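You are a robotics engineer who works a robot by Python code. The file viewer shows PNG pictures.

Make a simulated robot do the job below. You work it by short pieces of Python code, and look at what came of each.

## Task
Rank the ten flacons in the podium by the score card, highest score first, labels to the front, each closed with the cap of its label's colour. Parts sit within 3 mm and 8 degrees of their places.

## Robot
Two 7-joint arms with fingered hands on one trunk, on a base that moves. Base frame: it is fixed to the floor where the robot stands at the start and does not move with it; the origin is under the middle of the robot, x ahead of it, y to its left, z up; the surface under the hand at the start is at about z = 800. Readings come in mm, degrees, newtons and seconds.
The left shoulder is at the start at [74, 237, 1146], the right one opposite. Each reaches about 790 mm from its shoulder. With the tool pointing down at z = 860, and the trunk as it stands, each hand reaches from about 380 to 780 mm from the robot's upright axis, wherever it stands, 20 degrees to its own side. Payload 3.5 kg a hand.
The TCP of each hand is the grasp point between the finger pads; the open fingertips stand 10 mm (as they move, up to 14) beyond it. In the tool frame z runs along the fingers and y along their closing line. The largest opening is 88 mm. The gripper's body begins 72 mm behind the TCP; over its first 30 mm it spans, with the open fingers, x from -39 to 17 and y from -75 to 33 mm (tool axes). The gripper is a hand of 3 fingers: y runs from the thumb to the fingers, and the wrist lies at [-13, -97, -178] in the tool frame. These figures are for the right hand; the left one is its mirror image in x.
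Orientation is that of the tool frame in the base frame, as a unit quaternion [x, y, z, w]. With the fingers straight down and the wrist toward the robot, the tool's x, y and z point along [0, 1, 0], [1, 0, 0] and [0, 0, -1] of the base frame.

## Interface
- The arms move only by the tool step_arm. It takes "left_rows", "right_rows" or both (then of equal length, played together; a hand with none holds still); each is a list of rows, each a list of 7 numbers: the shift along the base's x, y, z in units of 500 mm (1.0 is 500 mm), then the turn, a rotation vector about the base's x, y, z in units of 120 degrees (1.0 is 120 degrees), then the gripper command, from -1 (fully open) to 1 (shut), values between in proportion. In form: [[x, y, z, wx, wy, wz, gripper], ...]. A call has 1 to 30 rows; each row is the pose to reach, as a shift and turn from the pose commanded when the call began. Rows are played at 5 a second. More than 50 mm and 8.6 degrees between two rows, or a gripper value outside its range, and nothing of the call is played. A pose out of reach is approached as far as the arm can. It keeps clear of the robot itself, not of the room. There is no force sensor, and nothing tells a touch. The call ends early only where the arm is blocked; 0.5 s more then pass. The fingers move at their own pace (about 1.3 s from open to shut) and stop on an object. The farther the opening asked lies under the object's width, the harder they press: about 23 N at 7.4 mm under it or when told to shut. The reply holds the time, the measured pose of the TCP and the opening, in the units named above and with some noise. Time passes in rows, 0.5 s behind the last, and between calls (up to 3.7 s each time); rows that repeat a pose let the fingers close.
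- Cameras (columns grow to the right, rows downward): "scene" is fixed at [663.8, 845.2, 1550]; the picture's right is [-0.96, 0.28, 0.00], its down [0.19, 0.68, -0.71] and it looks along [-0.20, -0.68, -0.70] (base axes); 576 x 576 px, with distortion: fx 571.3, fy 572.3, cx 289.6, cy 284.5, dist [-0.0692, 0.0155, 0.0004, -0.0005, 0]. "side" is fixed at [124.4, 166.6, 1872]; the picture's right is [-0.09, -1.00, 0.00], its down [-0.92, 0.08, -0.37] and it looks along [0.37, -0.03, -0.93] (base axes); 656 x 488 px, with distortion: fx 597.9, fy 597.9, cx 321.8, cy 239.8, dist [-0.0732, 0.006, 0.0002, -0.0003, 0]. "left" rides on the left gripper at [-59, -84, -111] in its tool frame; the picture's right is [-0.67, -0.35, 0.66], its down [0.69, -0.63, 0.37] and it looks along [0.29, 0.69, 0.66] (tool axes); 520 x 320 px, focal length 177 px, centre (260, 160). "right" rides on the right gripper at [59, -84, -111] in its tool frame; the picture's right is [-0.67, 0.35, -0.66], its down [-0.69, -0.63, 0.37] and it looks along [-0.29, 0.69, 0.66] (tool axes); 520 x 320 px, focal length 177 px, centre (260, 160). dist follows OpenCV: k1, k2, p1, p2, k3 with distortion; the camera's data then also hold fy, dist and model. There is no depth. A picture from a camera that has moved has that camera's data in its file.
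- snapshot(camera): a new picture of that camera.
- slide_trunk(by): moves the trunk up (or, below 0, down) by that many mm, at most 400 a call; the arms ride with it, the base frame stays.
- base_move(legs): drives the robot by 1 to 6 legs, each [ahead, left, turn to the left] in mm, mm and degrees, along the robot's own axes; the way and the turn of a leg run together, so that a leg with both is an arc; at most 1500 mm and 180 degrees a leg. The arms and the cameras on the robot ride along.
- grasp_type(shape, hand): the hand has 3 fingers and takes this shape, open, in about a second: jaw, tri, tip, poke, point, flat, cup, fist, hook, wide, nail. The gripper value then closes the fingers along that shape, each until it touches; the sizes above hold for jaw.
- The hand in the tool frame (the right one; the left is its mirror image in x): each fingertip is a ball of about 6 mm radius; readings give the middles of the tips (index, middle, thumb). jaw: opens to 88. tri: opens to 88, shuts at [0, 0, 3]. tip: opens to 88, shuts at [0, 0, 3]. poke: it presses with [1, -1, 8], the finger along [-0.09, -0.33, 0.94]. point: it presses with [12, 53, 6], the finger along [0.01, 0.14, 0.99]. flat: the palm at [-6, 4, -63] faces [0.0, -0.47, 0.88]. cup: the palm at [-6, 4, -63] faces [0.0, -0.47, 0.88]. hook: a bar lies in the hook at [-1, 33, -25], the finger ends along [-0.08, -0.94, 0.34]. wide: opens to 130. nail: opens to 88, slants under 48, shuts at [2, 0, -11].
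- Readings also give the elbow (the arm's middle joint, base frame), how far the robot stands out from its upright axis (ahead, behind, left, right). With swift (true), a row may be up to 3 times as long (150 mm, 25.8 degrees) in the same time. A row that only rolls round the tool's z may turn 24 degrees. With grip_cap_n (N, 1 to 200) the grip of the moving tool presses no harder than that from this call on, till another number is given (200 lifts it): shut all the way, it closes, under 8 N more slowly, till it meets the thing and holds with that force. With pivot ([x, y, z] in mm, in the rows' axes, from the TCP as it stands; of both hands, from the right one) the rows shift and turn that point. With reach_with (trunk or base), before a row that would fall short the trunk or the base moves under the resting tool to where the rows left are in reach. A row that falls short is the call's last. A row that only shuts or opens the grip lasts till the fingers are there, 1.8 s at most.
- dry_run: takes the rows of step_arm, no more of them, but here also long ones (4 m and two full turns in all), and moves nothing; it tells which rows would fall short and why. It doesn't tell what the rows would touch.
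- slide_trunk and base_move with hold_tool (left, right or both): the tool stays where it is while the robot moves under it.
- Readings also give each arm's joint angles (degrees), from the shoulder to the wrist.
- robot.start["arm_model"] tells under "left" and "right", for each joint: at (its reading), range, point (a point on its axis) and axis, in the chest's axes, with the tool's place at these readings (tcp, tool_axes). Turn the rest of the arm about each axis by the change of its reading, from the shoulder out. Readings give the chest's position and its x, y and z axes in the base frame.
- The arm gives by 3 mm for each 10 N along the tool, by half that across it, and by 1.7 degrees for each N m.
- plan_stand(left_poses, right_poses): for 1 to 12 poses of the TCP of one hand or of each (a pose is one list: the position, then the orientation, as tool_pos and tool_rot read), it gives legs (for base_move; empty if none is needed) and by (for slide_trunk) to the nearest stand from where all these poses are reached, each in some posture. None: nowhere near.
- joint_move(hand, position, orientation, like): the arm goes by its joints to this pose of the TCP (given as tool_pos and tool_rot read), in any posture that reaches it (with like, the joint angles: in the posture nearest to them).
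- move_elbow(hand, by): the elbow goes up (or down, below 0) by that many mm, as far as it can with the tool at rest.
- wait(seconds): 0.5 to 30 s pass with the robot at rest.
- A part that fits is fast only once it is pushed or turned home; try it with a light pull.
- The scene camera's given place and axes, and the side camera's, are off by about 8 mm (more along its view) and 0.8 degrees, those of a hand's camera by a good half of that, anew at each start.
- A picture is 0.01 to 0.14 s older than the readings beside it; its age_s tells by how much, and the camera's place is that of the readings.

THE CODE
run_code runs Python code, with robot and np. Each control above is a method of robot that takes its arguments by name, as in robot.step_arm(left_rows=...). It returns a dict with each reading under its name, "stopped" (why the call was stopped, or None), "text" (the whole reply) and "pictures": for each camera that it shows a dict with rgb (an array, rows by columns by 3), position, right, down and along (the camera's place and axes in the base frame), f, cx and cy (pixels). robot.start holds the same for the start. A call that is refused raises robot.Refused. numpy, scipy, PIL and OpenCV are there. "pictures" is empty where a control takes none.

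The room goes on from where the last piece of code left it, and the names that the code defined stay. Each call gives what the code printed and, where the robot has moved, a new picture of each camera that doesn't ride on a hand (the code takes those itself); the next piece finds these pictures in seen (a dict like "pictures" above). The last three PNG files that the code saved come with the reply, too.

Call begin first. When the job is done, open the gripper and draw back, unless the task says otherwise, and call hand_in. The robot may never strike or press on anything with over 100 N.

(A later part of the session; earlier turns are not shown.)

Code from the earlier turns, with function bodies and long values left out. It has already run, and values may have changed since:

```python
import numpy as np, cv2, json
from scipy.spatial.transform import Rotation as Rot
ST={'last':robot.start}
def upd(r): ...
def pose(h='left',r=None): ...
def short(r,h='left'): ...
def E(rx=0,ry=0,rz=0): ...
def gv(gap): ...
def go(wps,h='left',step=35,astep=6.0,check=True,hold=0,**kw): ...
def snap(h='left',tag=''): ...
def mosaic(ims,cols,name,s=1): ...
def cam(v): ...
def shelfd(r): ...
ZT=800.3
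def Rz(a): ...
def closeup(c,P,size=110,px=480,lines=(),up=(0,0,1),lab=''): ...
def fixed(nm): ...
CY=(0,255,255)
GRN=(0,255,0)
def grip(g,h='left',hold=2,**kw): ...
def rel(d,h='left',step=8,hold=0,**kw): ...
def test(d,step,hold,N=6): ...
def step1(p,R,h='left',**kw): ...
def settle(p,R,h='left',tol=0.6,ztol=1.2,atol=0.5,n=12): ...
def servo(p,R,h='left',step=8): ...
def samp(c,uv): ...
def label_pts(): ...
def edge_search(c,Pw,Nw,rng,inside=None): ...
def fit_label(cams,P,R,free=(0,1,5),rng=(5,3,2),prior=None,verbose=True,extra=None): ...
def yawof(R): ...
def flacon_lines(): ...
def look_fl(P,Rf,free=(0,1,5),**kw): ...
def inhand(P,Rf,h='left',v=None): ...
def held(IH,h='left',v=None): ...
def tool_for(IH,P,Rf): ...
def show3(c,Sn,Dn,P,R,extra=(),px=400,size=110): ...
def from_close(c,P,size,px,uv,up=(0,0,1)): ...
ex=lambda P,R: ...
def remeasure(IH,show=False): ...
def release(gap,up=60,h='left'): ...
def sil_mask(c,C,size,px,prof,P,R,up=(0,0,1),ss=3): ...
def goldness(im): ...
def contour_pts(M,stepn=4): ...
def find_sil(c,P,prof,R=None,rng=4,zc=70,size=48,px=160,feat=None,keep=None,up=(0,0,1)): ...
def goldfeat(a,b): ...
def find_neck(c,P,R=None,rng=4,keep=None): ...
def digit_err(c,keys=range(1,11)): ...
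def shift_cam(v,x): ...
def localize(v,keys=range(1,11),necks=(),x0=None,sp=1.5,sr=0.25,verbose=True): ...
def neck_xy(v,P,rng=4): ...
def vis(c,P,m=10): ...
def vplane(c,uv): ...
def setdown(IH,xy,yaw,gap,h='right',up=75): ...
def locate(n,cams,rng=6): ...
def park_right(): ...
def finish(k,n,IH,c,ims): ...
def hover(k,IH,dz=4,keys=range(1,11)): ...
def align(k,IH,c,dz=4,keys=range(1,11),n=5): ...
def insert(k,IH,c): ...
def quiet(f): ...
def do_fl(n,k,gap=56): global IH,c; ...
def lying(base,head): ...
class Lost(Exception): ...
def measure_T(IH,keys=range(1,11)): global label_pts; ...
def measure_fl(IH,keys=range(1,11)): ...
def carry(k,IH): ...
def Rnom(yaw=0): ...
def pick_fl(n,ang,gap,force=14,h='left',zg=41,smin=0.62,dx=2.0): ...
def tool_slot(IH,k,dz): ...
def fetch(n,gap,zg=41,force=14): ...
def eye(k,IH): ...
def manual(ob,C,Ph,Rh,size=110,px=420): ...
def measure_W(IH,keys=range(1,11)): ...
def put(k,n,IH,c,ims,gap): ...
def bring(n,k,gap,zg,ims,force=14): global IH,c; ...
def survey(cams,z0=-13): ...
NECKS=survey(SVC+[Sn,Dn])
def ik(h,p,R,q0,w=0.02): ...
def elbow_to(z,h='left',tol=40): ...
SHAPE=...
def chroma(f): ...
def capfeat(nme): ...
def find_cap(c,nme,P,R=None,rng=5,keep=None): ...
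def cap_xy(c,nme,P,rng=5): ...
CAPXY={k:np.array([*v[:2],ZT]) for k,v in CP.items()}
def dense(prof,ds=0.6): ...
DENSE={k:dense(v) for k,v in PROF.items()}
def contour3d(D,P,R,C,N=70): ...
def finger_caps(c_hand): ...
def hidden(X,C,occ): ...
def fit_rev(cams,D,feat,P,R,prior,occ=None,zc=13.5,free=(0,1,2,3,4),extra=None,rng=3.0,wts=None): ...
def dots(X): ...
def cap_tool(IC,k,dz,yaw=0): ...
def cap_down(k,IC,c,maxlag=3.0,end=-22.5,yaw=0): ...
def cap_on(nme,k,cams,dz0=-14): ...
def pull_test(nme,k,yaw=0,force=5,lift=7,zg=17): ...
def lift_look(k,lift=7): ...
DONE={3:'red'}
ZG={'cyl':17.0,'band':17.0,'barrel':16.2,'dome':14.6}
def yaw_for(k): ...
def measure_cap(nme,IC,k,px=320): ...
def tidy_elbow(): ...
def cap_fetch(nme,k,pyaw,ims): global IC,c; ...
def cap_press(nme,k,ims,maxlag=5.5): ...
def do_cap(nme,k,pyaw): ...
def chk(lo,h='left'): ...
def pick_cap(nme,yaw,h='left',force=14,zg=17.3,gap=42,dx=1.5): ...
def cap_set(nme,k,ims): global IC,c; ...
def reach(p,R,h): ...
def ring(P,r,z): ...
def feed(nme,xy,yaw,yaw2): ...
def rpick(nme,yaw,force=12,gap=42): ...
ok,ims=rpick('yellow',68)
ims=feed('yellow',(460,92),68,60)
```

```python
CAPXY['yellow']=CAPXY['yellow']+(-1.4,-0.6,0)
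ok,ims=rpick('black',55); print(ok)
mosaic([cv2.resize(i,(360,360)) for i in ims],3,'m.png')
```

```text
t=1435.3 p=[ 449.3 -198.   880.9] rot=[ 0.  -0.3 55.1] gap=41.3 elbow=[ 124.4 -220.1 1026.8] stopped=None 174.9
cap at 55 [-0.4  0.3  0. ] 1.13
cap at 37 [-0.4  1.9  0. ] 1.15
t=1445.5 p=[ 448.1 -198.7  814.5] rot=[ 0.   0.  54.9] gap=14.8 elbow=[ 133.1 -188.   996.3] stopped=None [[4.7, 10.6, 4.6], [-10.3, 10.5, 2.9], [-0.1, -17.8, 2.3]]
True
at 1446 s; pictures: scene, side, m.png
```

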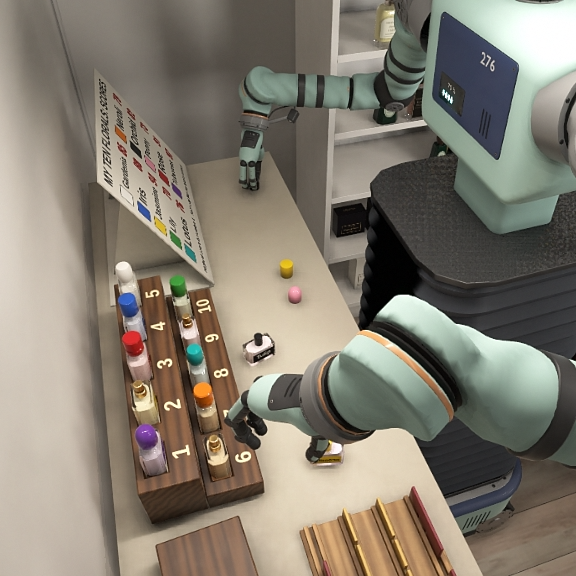

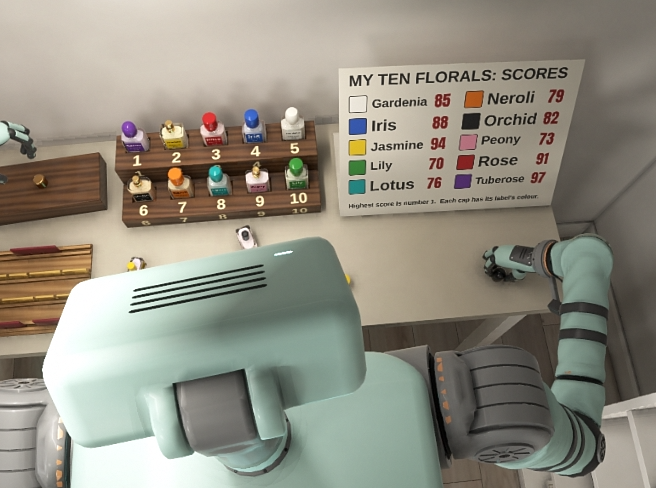

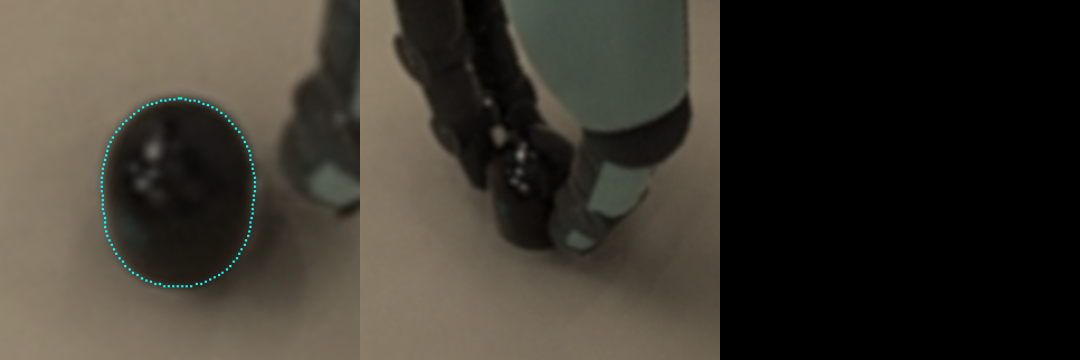

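```python
ims=feed('black',(462,20),55,50)
mosaic([cv2.resize(i,(360,360)) for i in ims],3,'m.png'); print(short(ST['last'],'right'))
```

```text
t=1450.8 p=[462.9  22.7 862.4] rot=[ 0.3  0.2 50.4] gap=13.8 elbow=[ 137.9 -113.5  960.1] stopped=None 281.5
down [464.6  20.3 816.8] 13.0
 seen [-1.9 -5.1  0. ] 1.7
 seen [-0.5  0.3  0. ] 1.34
t=1459.9 p=[464.1  19.  889.4] rot=[ 0.2 -0.2 50. ] gap=41.9 elbow=[ 152.2 -121.9  961.6] stopped=None
at 1460 s; pictures: scene, side, m.png
```

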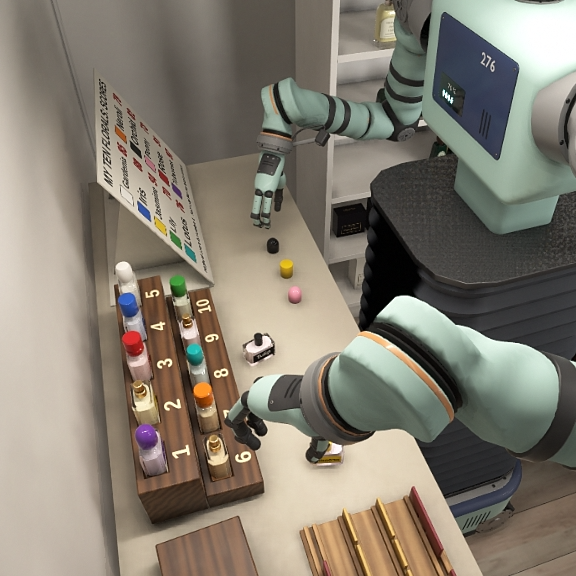

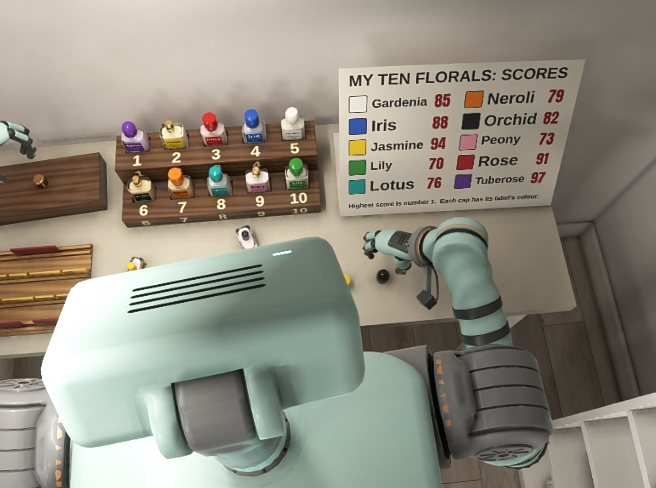

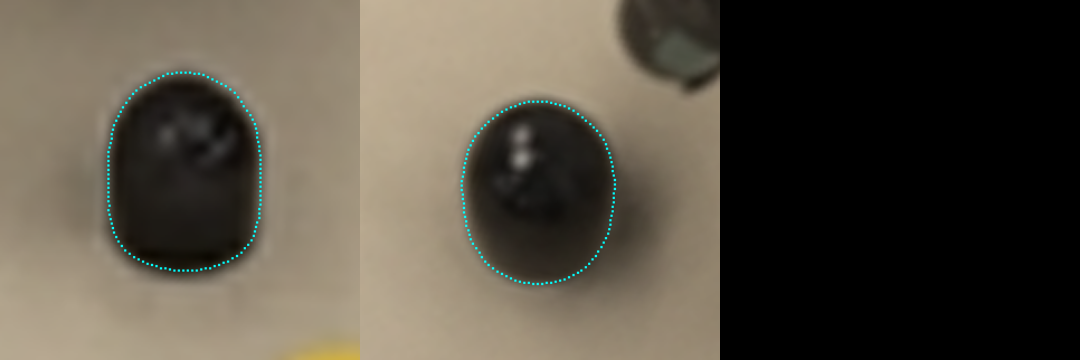

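```python
CAPXY['black']=CAPXY['black']+(-2.3,-4.0,0)
r=go([((490,-20,980),E(0,0,30))],h='right'); print(short(r,'right'))
park_right()
r=upd(robot.base_move(legs=[[0,-88,0]])); print(r['robot x, y, heading'],r['stopped'],short(r,'left'),short(r,'right'),shelfd(r))
for n in ['pink','yellow','black']:
    print(n,CAPXY[n])
    for cc in (fixed('scene'),fixed('side')):
        P2,s,im=cap_xy(cc,n,CAPXY[n]); print('  ',P2-CAPXY[n],round(s,2))
```

```text
t=1461.2 p=[487.9 -21.  980.7] rot=[ 0.3  0.  29.7] gap=41.9 elbow=[ 198.9 -169.8  982.5] stopped=None
t=1464.9 p=[ 629.6 -202.1 1063.6] rot=[ -0.1   0.1 -10. ] gap=41.9 elbow=[ 313.9 -216.3 1055.4] stopped=None 214.64132873237622
[152.9, 136.0, 0.2] None t=1466.6 p=[ 598.9  499.  1081.4] rot=[  0.1   0.2 -39.8] gap=39.8 elbow=[ 266.5  659.3 1181.6] stopped=None t=1466.6 p=[ 629.9 -291.5 1062.8] rot=[  0.    0.2 -10. ] gap=41.9 elbow=[ 313.1 -304.7 1058. ] stopped=None 148.66640508198213
pink [461.3 157.6 800.3]
   [ 3.1 -3.5  0. ] 0.16
   [-3.   2.5  0. ] 0.25
yellow [457.4  90.3 800.3]
   [-0.9 -2.9  0. ] 0.64
   [-2.6  0.9  0. ] 0.14
black [462.5  14.2 800.3]
   [ 0.3 -1.4  0. ] 1.7
   [5.4 3.5 0. ] 0.44
at 1467 s; pictures: scene, side
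```

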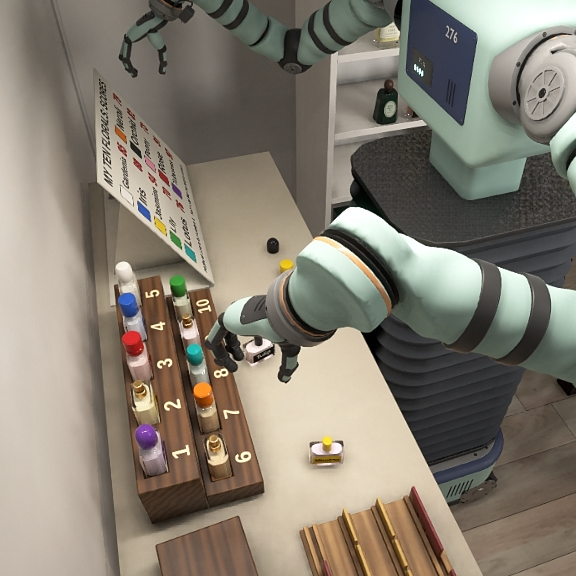

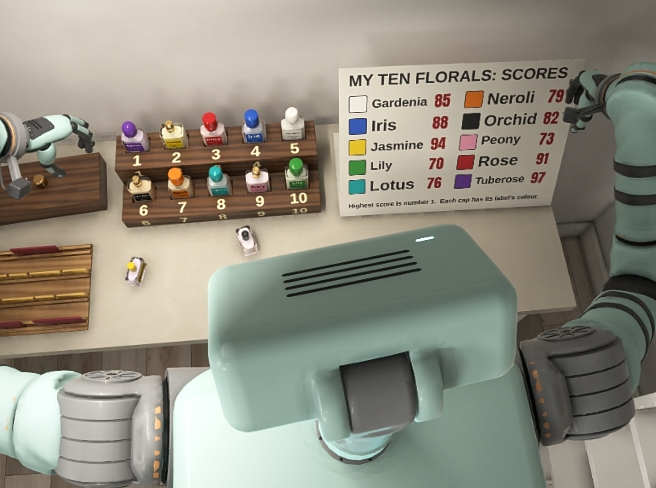

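```python
print({k:np.round(v,1).tolist() for k,v in NECKS.items()})
ims=[]
go([((560,350,1010),E(0,0,-45),gv(42))]); tidy_elbow()
ok=cap_fetch('pink',9,-55,ims); print(ok,short(ST['last'],'left'))
mosaic([cv2.resize(i,(360,360)) for i in ims],3,'m.png')
```

```text
{1: [737.1, 456.5, 877.0], 2: [737.2, 383.7, 877.0], 3: [737.9, 309.3, 877.0], 4: [736.7, 234.1, 877.0], 5: [737.0, 162.2, 877.0], 6: [659.8, 455.2, 823.0], 7: [659.2, 381.2, 823.0], 8: [660.1, 307.8, 823.0], 9: [659.1, 235.2, 823.0], 10: [660.4, 162.2, 823.0]}
cap at 55 [0.1 0.4 0. ] 0.72
cap at 37 [-1.1  1.3  0. ] 0.6
t=1488.9 p=[460. 157. 816.] rot=[  0.    0.  -54.8] gap=14.8 elbow=[ 374.   522.1 1060.8] stopped=None [[-5.1, 12.4, 2.9], [10.3, 12.7, 4.7], [-1.0, -16.5, 1.7]]
gripped [ 2.  -1.5  0. ] 0.42
 cap-neck [-1.5  0.1  6.7] tilt [ 1.7 -1.4] score [0.86, 0.78] in hand [-0.7 -1.  14.8] err [2.1 0.1 0.5] gap 14.2
 cap-neck [-0.3  0.4  4.2] tilt [0.5 1.6] score [0.82, 0.76] in hand [-0.4 -0.6 12.7] err [ 1.7  0.4 -0.8] gap 14.2
True t=1505.5 p=[657.8 234.6 919.6] rot=[ -1.1   0.5 -90.2] gap=14.2 elbow=[ 451.2  506.2 1162.8] stopped=None
at 1505 s; pictures: scene, side, m.png
```

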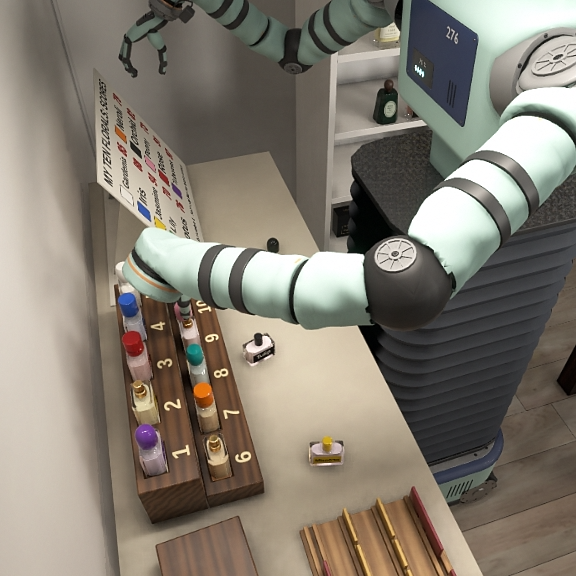

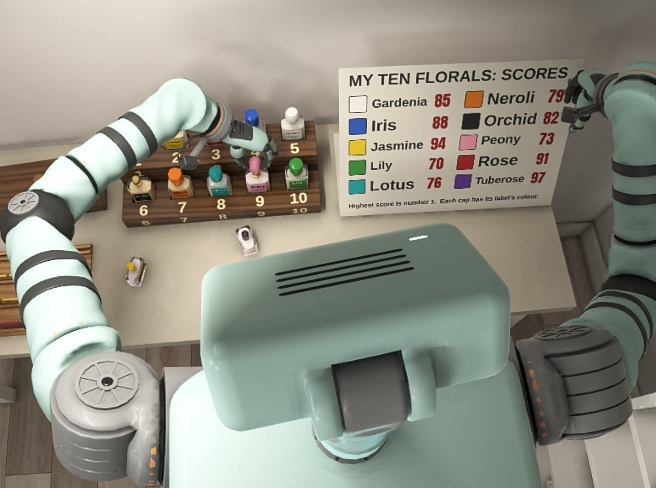

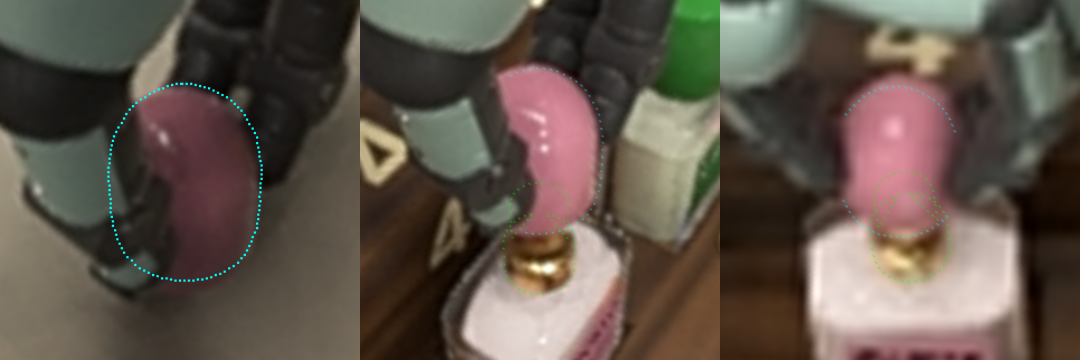

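```python
ims=[]
try:
    ok=cap_set('pink',9,ims); print('set',ok)
    if ok and cap_press('pink',9,ims): DONE[9]='pink'
finally:
    print(DONE); mosaic([cv2.resize(i,(320,320)) for i in ims],4,'m.png')
```

```text
(-3, [-0.4, 0.3, -3.8], np.float64(-0.8), 15.0)
   (-8, [0.0, 0.2, -8.7], np.float64(-0.7), 13.5)
   (-12, [-0.5, -0.1, -11.4], np.float64(0.6), 14.4)
   (-15.5, [0.3, -1.2, -12.4], np.float64(3.1), 15.9)
 seat [ -0.4   0.4 -17.8] tilt [0.4 1.9] [0.84, 1.01]
set False
{3: 'red', 4: 'blue', 1: 'purple', 5: 'white', 8: 'teal', 7: 'orange', 10: 'green'}
at 1513 s; pictures: scene, side, m.png
```

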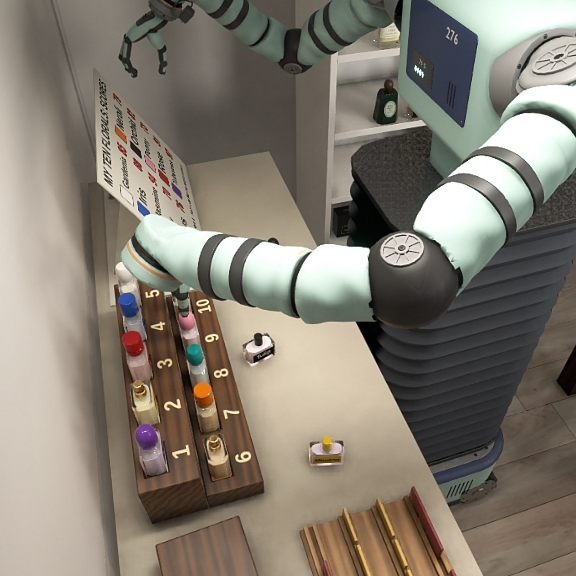

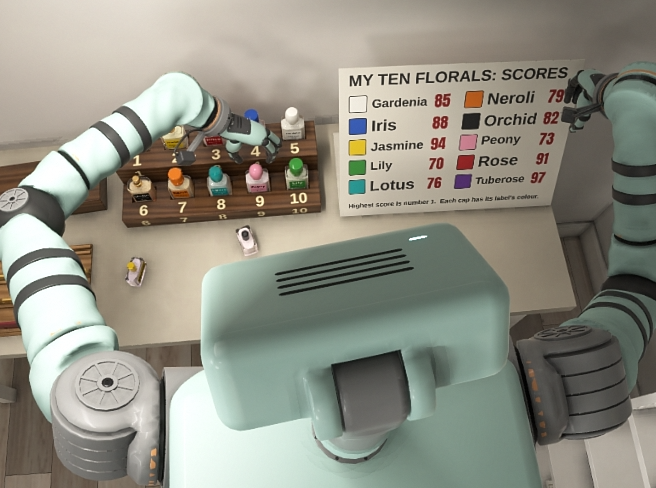

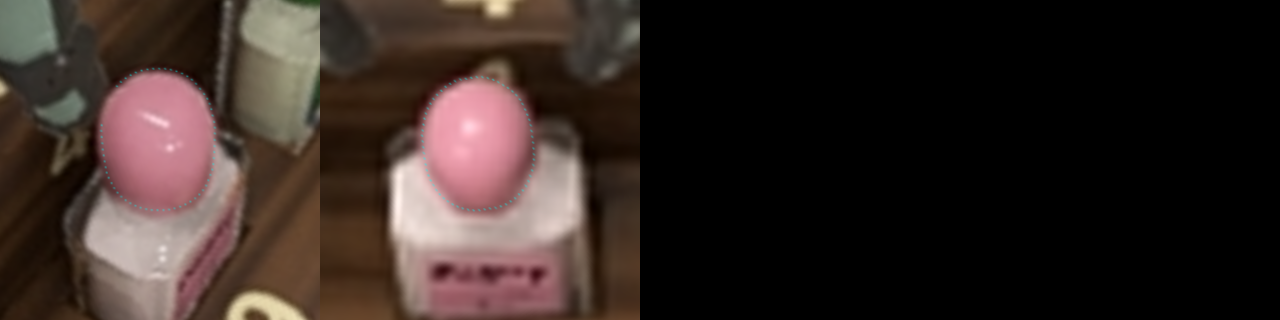

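```python
ims=[]
try:
    if cap_press('pink',9,ims): DONE[9]='pink'
    va=snap(); cs=[localize(va,verbose=False),fixed('side')]
    print(cap_on('pink',9,cs,-19.5)[:1])
finally:
    print(DONE); mosaic([cv2.resize(i,(400,400)) for i in ims],3,'m.png')
```

```text
regrip 12.0 [[-3.0, 9.2, 2.9], [9.4, 11.6, 2.7], [0.4, -17.8, 3.5]]
 press [(-2, -0.5), (-4, -0.9), (-6, -0.9), (-8, -1.1)]
 pull: hand rose 5.0, label rose 2.8 (sideways 0.5, match 0.83), gap 14.0
pink 9 rim [ -2.2   0.9 -17.5] tilt [1.2 5.5] [0.85, 0.96]
(array([657. , 236.1, 884.5]),)
{3: 'red', 4: 'blue', 1: 'purple', 5: 'white', 8: 'teal', 7: 'orange', 10: 'green', 9: 'pink'}
at 1535 s; pictures: scene, side, m.png
```

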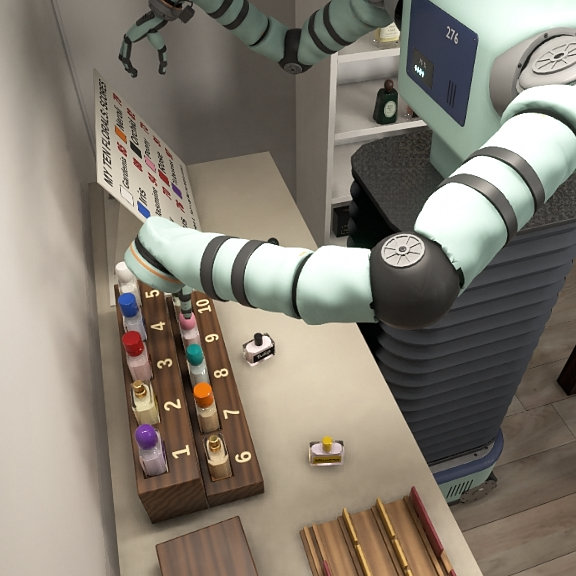

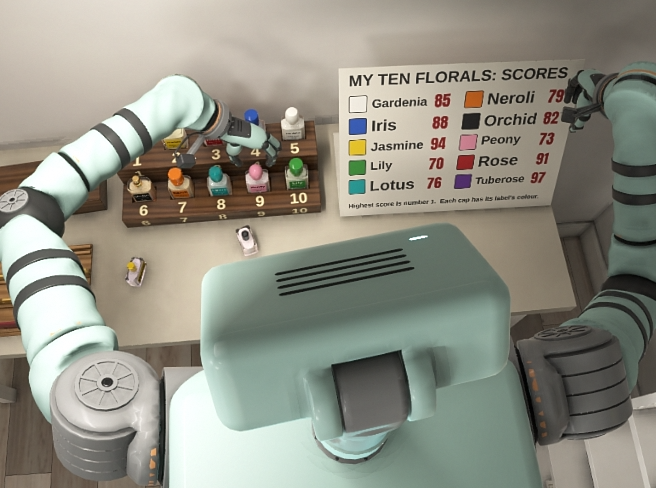

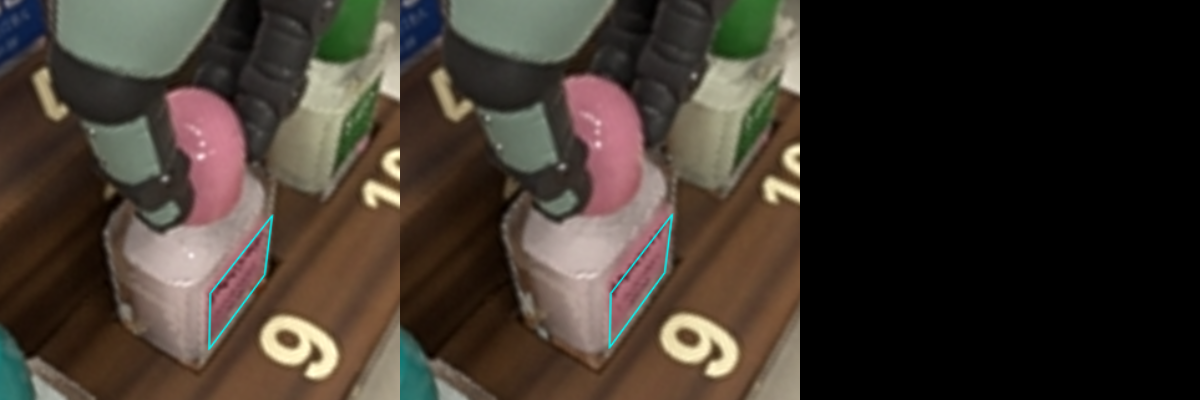

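```python
ims=[]
ok=cap_fetch('yellow',2,-55,ims); print(ok,short(ST['last'],'left'))
mosaic([cv2.resize(i,(360,360)) for i in ims],3,'m.png')
```

```text
cap at 55 [-1.1  0.4  0. ] 0.61
cap at 37 [-0.9  0.4  0. ] 0.64
t=1549.7 p=[455.4  89.5 817.1] rot=[  0.   -0.3 -55.1] gap=18.1 elbow=[ 416.5  457.6 1064.8] stopped=None [[-4.1, 15.5, 3.5], [9.3, 16.7, 3.7], [0.8, -14.8, 2.7]]
gripped [ 1.1 -3.3  0. ] 0.39
 cap-neck [ 0.4 -1.2  5.4] tilt [2.7 0.3] score [0.58, 0.7] in hand [ 0.8  0.3 15.4] err [ 0.5 -0.1 -0.3] gap 16.4
 cap-neck [-1.1  1.3  4. ] tilt [4.4 0.9] score [0.6, 0.69] in hand [ 2.2 -0.1 16. ] err [ 0.1  0.1 -0.1] gap 16.4
 cap-neck [0.2 1.2 3.7] tilt [ 3.3 -1.3] score [0.59, 0.66] in hand [ 4.3 -0.8 16.6] err [ 0.8 -0.4  1. ] gap 16.6
True t=1568.6 p=[736.2 381.  977.6] rot=[-3.5 -1.5 -0.3] gap=15.9 elbow=[ 405.3  579.6 1202.5] stopped=None
at 1569 s; pictures: scene, side, m.png
```

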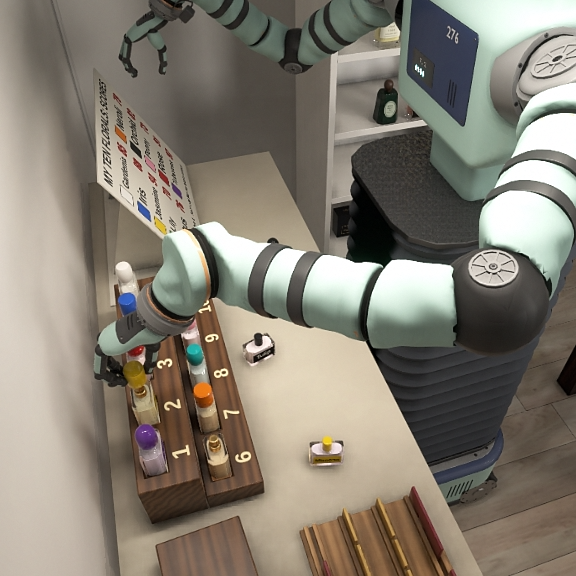

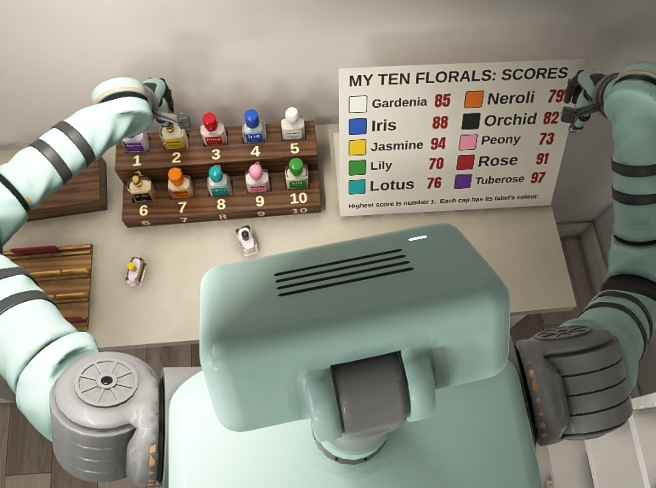

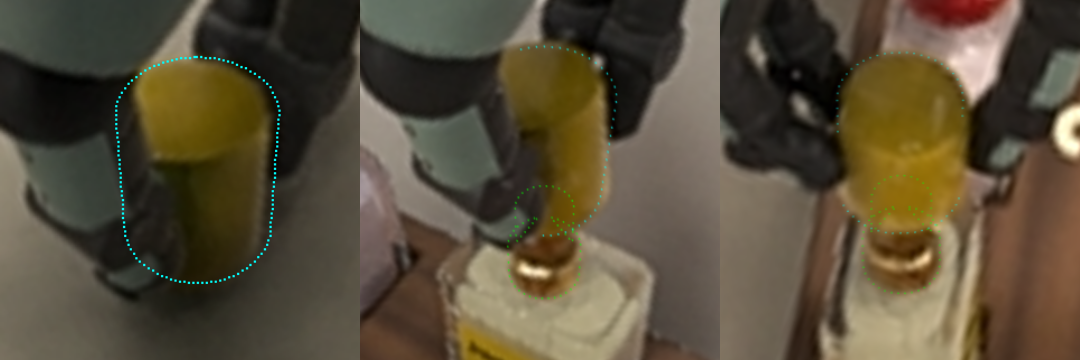

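```python
R=E(0,0,0); p=np.array([737,382,984.])
rel((0,0,6),step=6); settle(p,R,tol=0.8); print(short(ST['last'],'left'),ST['last']['left_fingertips'])
v=snap(); c=localize(v,verbose=False); sc_=fixed('scene'); print(c['err'])
IC0=(np.array([2.2,0.3,16.5]),inhand(np.zeros(3),Rot.identity(),'left',v)[1])
P,Rc=c['tp']+c['tR'].apply(IC0[0]),Rot.identity()
ims=[]
for cc in (c,sc_):
    X,Nn=contour3d(DENSE['cyl'],P,Rc,cc['position'])
    ims.append(closeup(cc,P+(0,0,8),60,600,lines=[(dots(P+X),CY)]))
mosaic(ims,2,'m.png'); print(P-NECKS[2]-(0,0,79))
```

```text
t=1575.8 p=[737.4 382.4 984.2] rot=[0.2 0.2 0. ] gap=16.3 elbow=[ 418.1  570.2 1206.5] stopped=None [[-5.3, 13.2, 3.5], [8.7, 14.7, 2.8], [0.7, -15.9, 2.9]]
[ 0.6  0.2  0.  -0.   0.1 -0.1]
[ 1.1  1.1 11.7]
at 1576 s; pictures: scene, side, m.png
```

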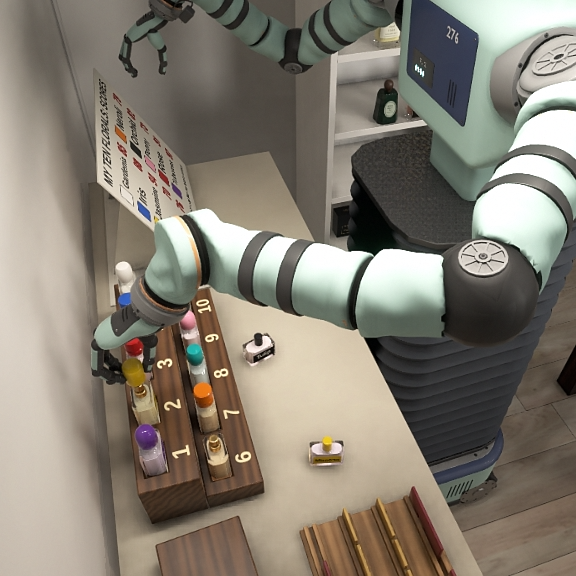

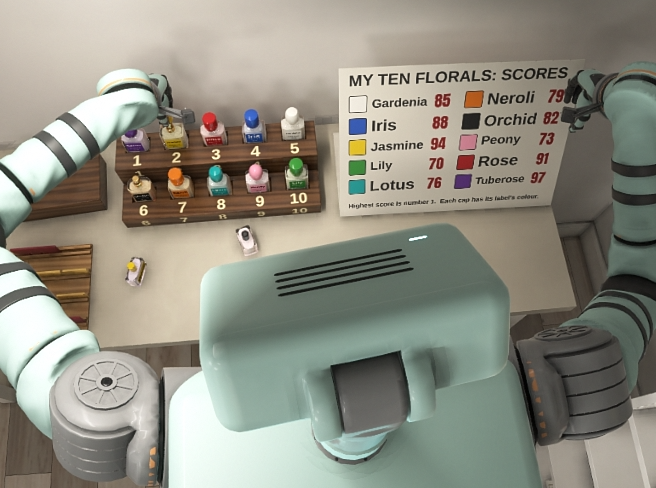

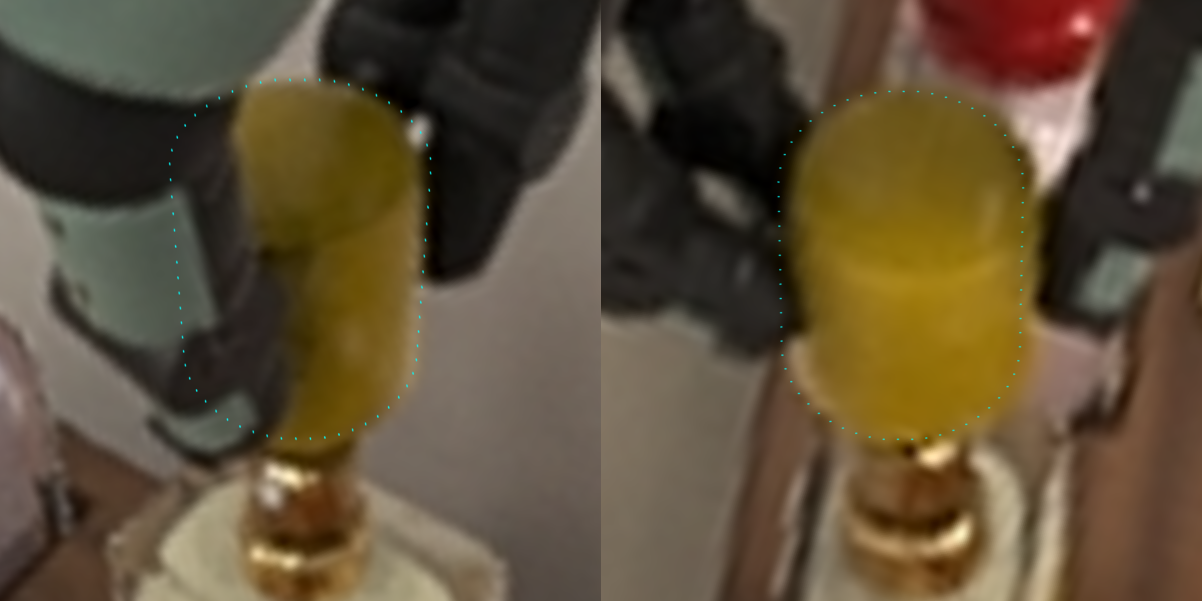

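```python
IC=(np.array([2.3,-0.7,16.5]),E(0,0,0).inv())
p,R=cap_tool(IC,2,4,0); settle(p-c['err'][:3],R,tol=0.55)
ims=[]
try:
    ok=cap_set('yellow',2,ims); print('set',ok)
    if ok and cap_press('yellow',2,ims): DONE[2]='yellow'
finally:
    print(DONE); mosaic([cv2.resize(i,(320,320)) for i in ims],4,'m.png')
```

```text
(-3, [-0.4, 1.9, -3.3], np.float64(-0.3), 15.9)
   (-8, [0.1, -1.8, -5.9], np.float64(2.1), 15.9)
   (-12, [-0.4, 0.9, -10.3], np.float64(1.7), 15.9)
   (-15.5, [0.5, 0.3, -14.9], np.float64(0.6), 15.9)
   (-19, [2.9, -0.1, -15.2], np.float64(3.8), 16.6)
 seat [ -0.1  -0.2 -20.2] tilt [-0.7  0.3] [0.79, 0.65]
set True
 regrip 16.8 [[-5.8, 12.8, 3.1], [9.6, 14.7, 3.7], [0.4, -15.8, 1.7]]
 press [(-2, -0.2), (-4, -0.2), (-6, -0.6), (-8, -1.8)]
 pull: hand rose 5.4, label rose 4.5 (sideways 0.2, match 0.95), gap 16.1
{3: 'red', 4: 'blue', 1: 'purple', 5: 'white', 8: 'teal', 7: 'orange', 10: 'green', 9: 'pink', 2: 'yellow'}
at 1613 s; pictures: scene, side, m.png
```

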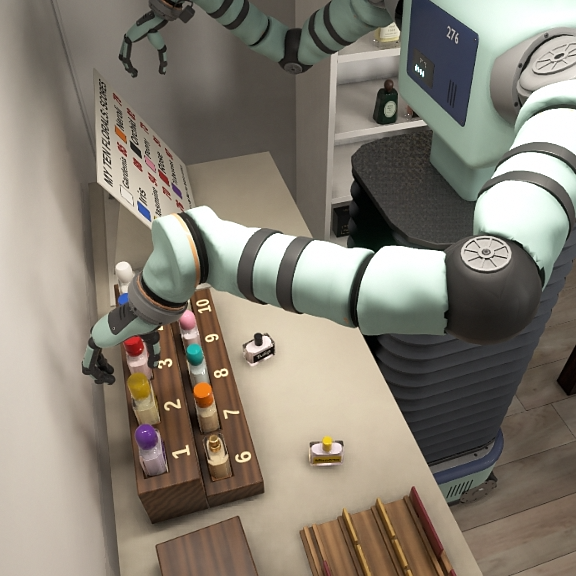

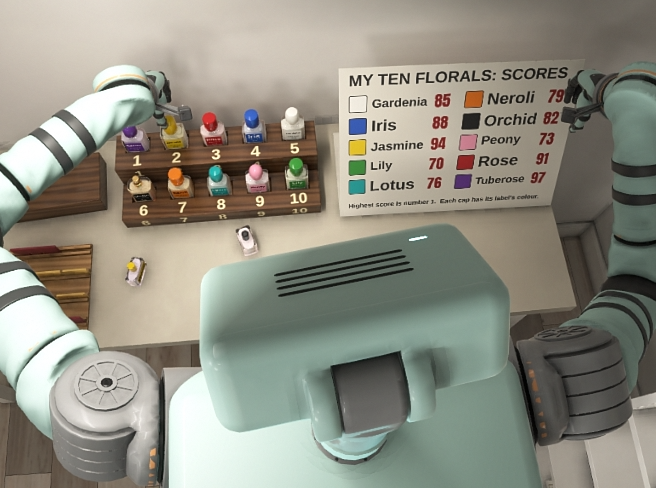

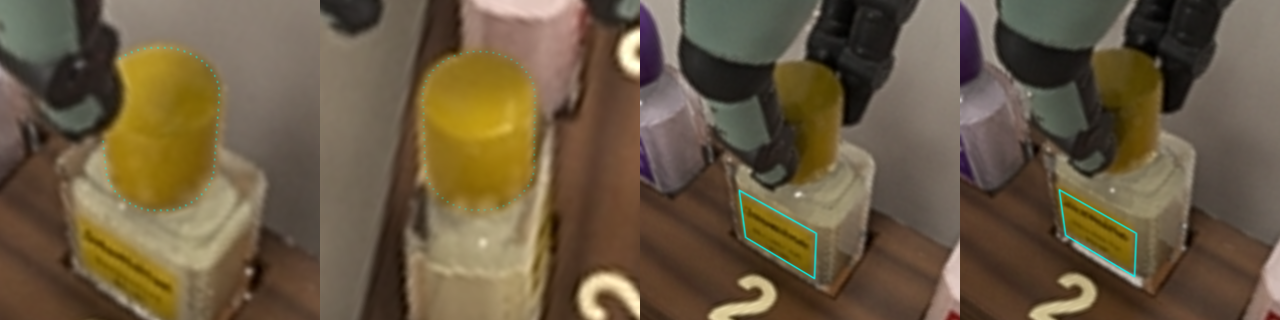

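```python
ims=[]
ok=cap_fetch('black',6,-60,ims); print(ok,short(ST['last'],'left'))
mosaic([cv2.resize(i,(400,400)) for i in ims],3,'m.png')
```

```text
cap at 55 [0.9 0.5 0. ] 1.25
cap at 37 [0.7 1.7 0. ] 1.11
t=1632.5 p=[461.7  15.2 815.6] rot=[ -0.1   0.1 -60.3] gap=12.4 elbow=[ 431.7  386.2 1068.6] stopped=None [[-5.4, 9.3, 4.4], [10.3, 11.8, 3.0], [0.5, -17.9, 3.4]]
gripped [-0.5  4.7  0. ] 0.45
 cap-neck [ 0.6 -3.4  6.5] tilt [-1.8  1.8] score [0.5, 0.949999988079071] in hand [ 1.6 -1.6 14.6] err [ 0.3 -0.5  0.3] gap 10.4
 cap-neck [ 4.  -0.5  2.9] tilt [-0.6 -1.4] score [0.5600000023841858, 1.159999966621399] in hand [ 4.7 -0.4 16.6] err [ 0.8 -0.1  0.9] gap 12.2
 cap-neck [0.7 0.9 3.8] tilt [ 1.5 -1. ] score [0.7200000286102295, 1.190000057220459] in hand [ 6.7 -0.6 17.3] err [-0.1  0.2  0.5] gap 12.2
True t=1652.7 p=[653.9 454.9 922.6] rot=[  1.    0.8 -89.8] gap=12.2 elbow=[ 381.5  588.6 1151.7] stopped=None
at 1653 s; pictures: scene, side, m.png
```

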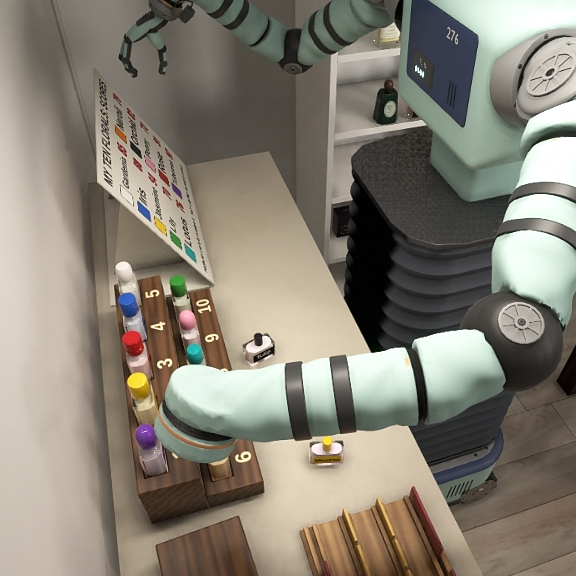

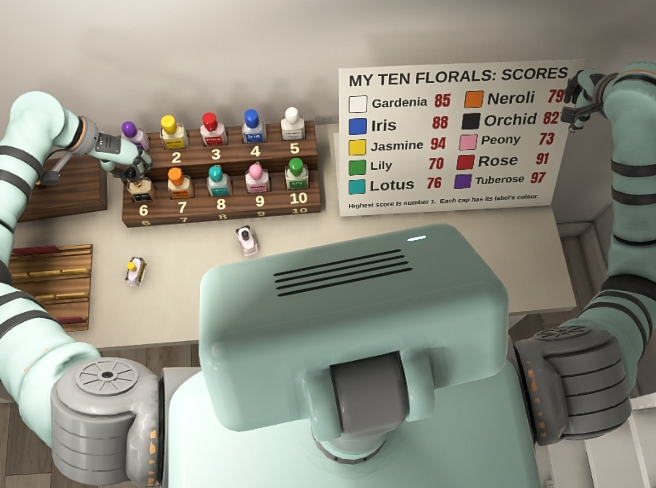

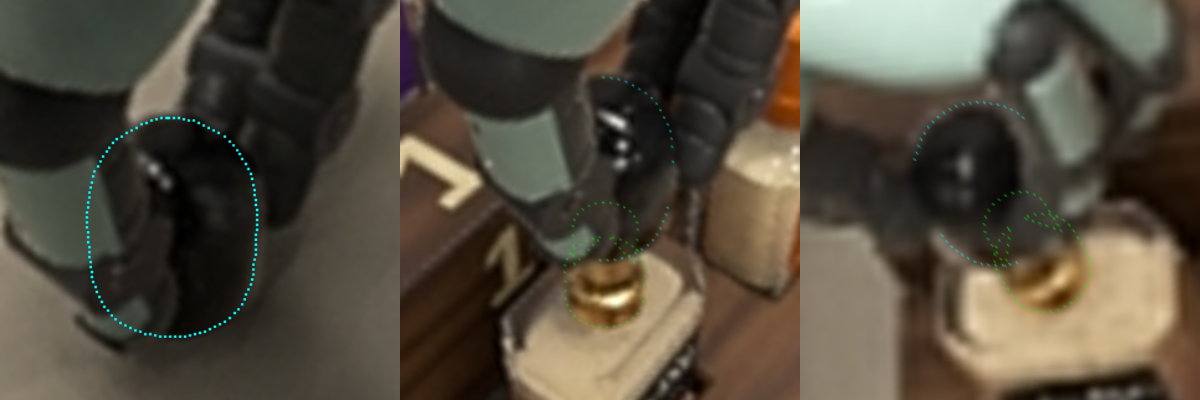

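```python
R=E(0,0,-90)
rel((0,0,16),step=8); go([((575,400,938),R)],step=20); chk(9)
settle(np.array([575,400,930.]),R,tol=1.0)
fts=[]; 
for i in range(6):
    v=snap(); fts.append(ST['last']['left_fingertips'])
ft=np.mean(fts,0); print(ft, ST['last']['left_finger_gap'])
A=2*(ft[:2,:2]-ft[2,:2]); b=(ft[:2,:2]**2).sum(1)-(ft[2,:2]**2).sum(); cc_=np.linalg.solve(A,b); print('circle',cc_,np.linalg.norm(cc_-ft[2,:2]))
c=localize(v,verbose=False); print(c['err'])
def gam(im,g=0.55): return (255*(im/255.)**g).astype(np.uint8)
ims=[]; cams_=[c,fixed('side'),fixed('scene')]
P=c['tp']+c['tR'].apply((cc_[0],cc_[1],15.3))
for cc in cams_:
    X,Nn=contour3d(DENSE['dome'],P,Rot.identity(),cc['position'])
    ims.append(gam(closeup(cc,P+(0,0,12),55,500,lines=[(dots(P+X),CY)],up=(1,0,0) if cc['rgb'].shape[0]==488 else (0,0,1))))
mosaic(ims,3,'m.png')
```

```text
[[ -6.    8.    3.8]
 [  8.9  11.    3.1]
 [ -0.8 -15.9   2.6]] 12.4
circle [ 3.9 -2.4] 14.309330055794192
[ 1.  -0.9  1.7 -0.1 -0.1  0.1]
at 1663 s; pictures: scene, side, m.png
```

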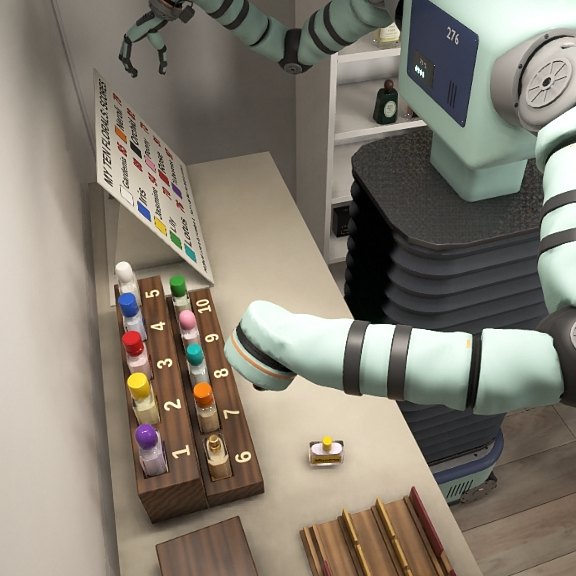

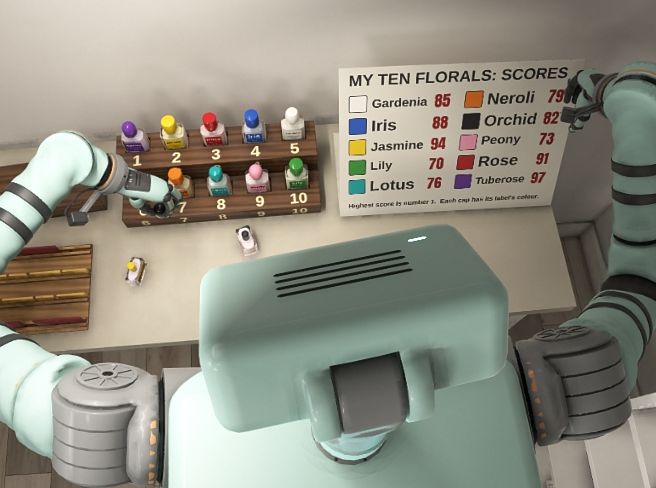

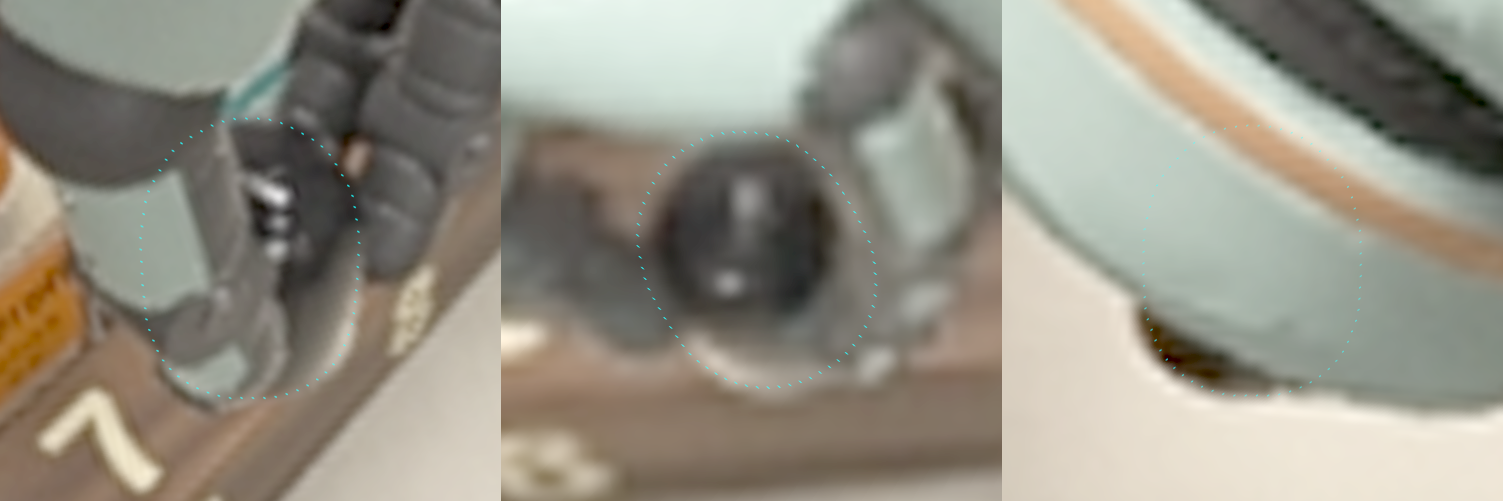

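```python
IC=(np.array([3.9,-2.0,15.8]),E(0,0,-90).inv())
p,R=cap_tool(IC,6,5,-90)
go([((600,p[1],942),R,None,20),(p+(0,0,16),R,None,18)]); chk(9); settle(p,R,tol=0.7)
c=localize(snap(),verbose=False); print(c['err'])
p,R=cap_tool(IC,6,3,-90); settle(p-c['err'][:3],R,tol=0.55)
def look_cap(nme,k):
    global c
    fts=[]
    for i in range(4):
        v=snap(); fts.append(ST['last']['left_fingertips'])
    print(np.mean(fts,0).round(1).tolist(), ST['last']['left_finger_gap'])
    c=localize(v,verbose=False); P=c['tp']+c['tR'].apply(IC[0]); N=NECKS[k]; print('cap-neck',P-N-(0,0,79),c['err'][:3]); ims=[]
    for cc in (c,fixed('side')):
        X,Nn=contour3d(DENSE[SHAPE[nme]],P,Rot.identity(),cc['position']); Xn=N+contour3d(DENSE['neck'],N,Rot.identity(),cc['position'])[0]
        ims.append(gam(closeup(cc,P+(0,0,3),65,600,lines=[(dots(P+X),CY),(dots(Xn),GRN)],up=(1,0,0) if cc['rgb'].shape[0]==488 else (0,0,1)),0.65))
    mosaic(ims,2,'m.png')
look_cap('black',6)
```

```text
[ 1.4 -0.6 -0.4 -0.  -0.2  0.1]
[[-4.4, 6.2, 3.4], [8.9, 12.3, 2.4], [0.1, -16.1, 2.3]] 12.7
cap-neck [-0.6  1.4  3.1] [ 0.7  0.3 -0.2]
at 1672 s; pictures: scene, side, m.png
```

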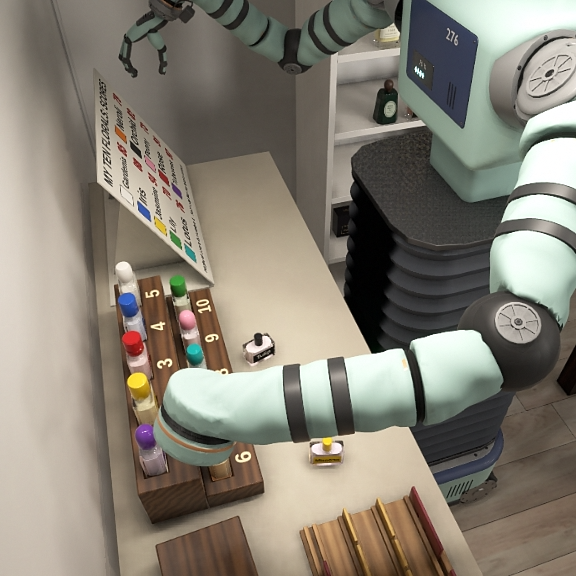

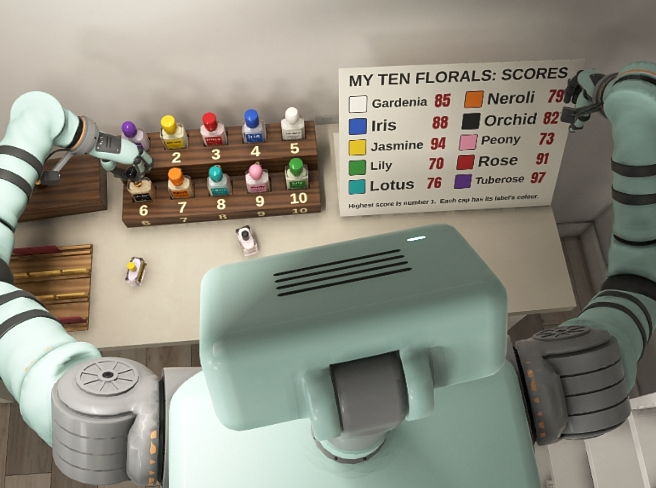

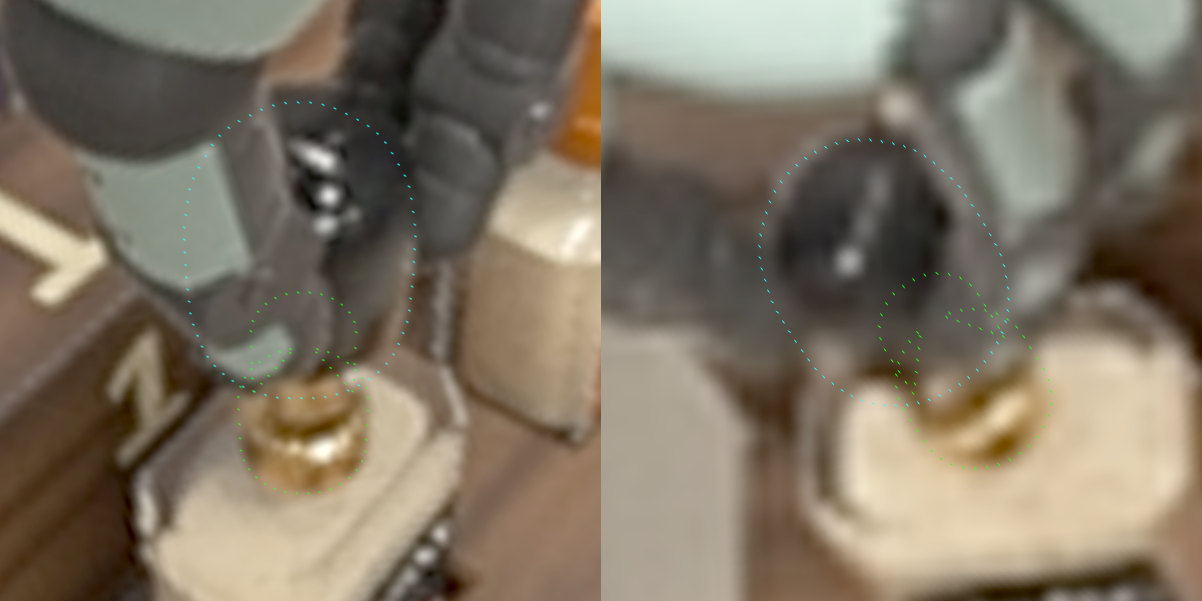

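```python
IC=(np.array([6.6,-2.2,15.8]),E(0,0,-90).inv())
p0=pose()[0]; r=rel((-2.1,-1.5,-1.0)); print(pose()[0]-p0,r['left_fingertips'],r['left_finger_gap'])
T=cap_tool(IC,6,0,-90)[0]-c['err'][:3]; cmd=pose()[0][2]-T[2]
for dz in (-3,-7,-11):
    pm=pose()[0]; d=T-pm; d[2]=dz-cmd; cmd=dz; r=rel(d,step=30); lag=pose()[0][2]-T[2]-cmd
    print(dz,pose()[0]-T,round(lag,1),r['left_fingertips'],r['left_finger_gap'])
    if lag>2.6: break
look_cap('black',6)
```

```text
[-1.5 -1.5 -0.3] [[-4.4, 6.2, 3.4], [8.9, 12.3, 2.4], [0.1, -16.1, 2.3]] 12.7
-3 [ 0.3 -0.1 -3.4] -0.4 [[-4.4, 6.2, 3.4], [8.9, 12.3, 2.4], [0.1, -16.1, 2.3]] 12.7
-7 [ 0.  -0.1 -8.2] -1.2 [[-4.4, 6.2, 3.4], [8.9, 12.3, 2.4], [0.1, -16.1, 2.3]] 12.7
-11 [  1.1  -1.  -11.9] -0.9 [[-4.4, 6.2, 3.4], [8.9, 12.3, 2.4], [0.1, -16.1, 2.3]] 12.7
[[-4.5, 6.6, 3.2], [8.9, 12.3, 2.4], [0.1, -16.0, 2.5]] 11.7
cap-neck [  1.5  -1.  -11.8] [ 1.1 -0.1 -0.1]
at 1676 s; pictures: scene, side, m.png
```

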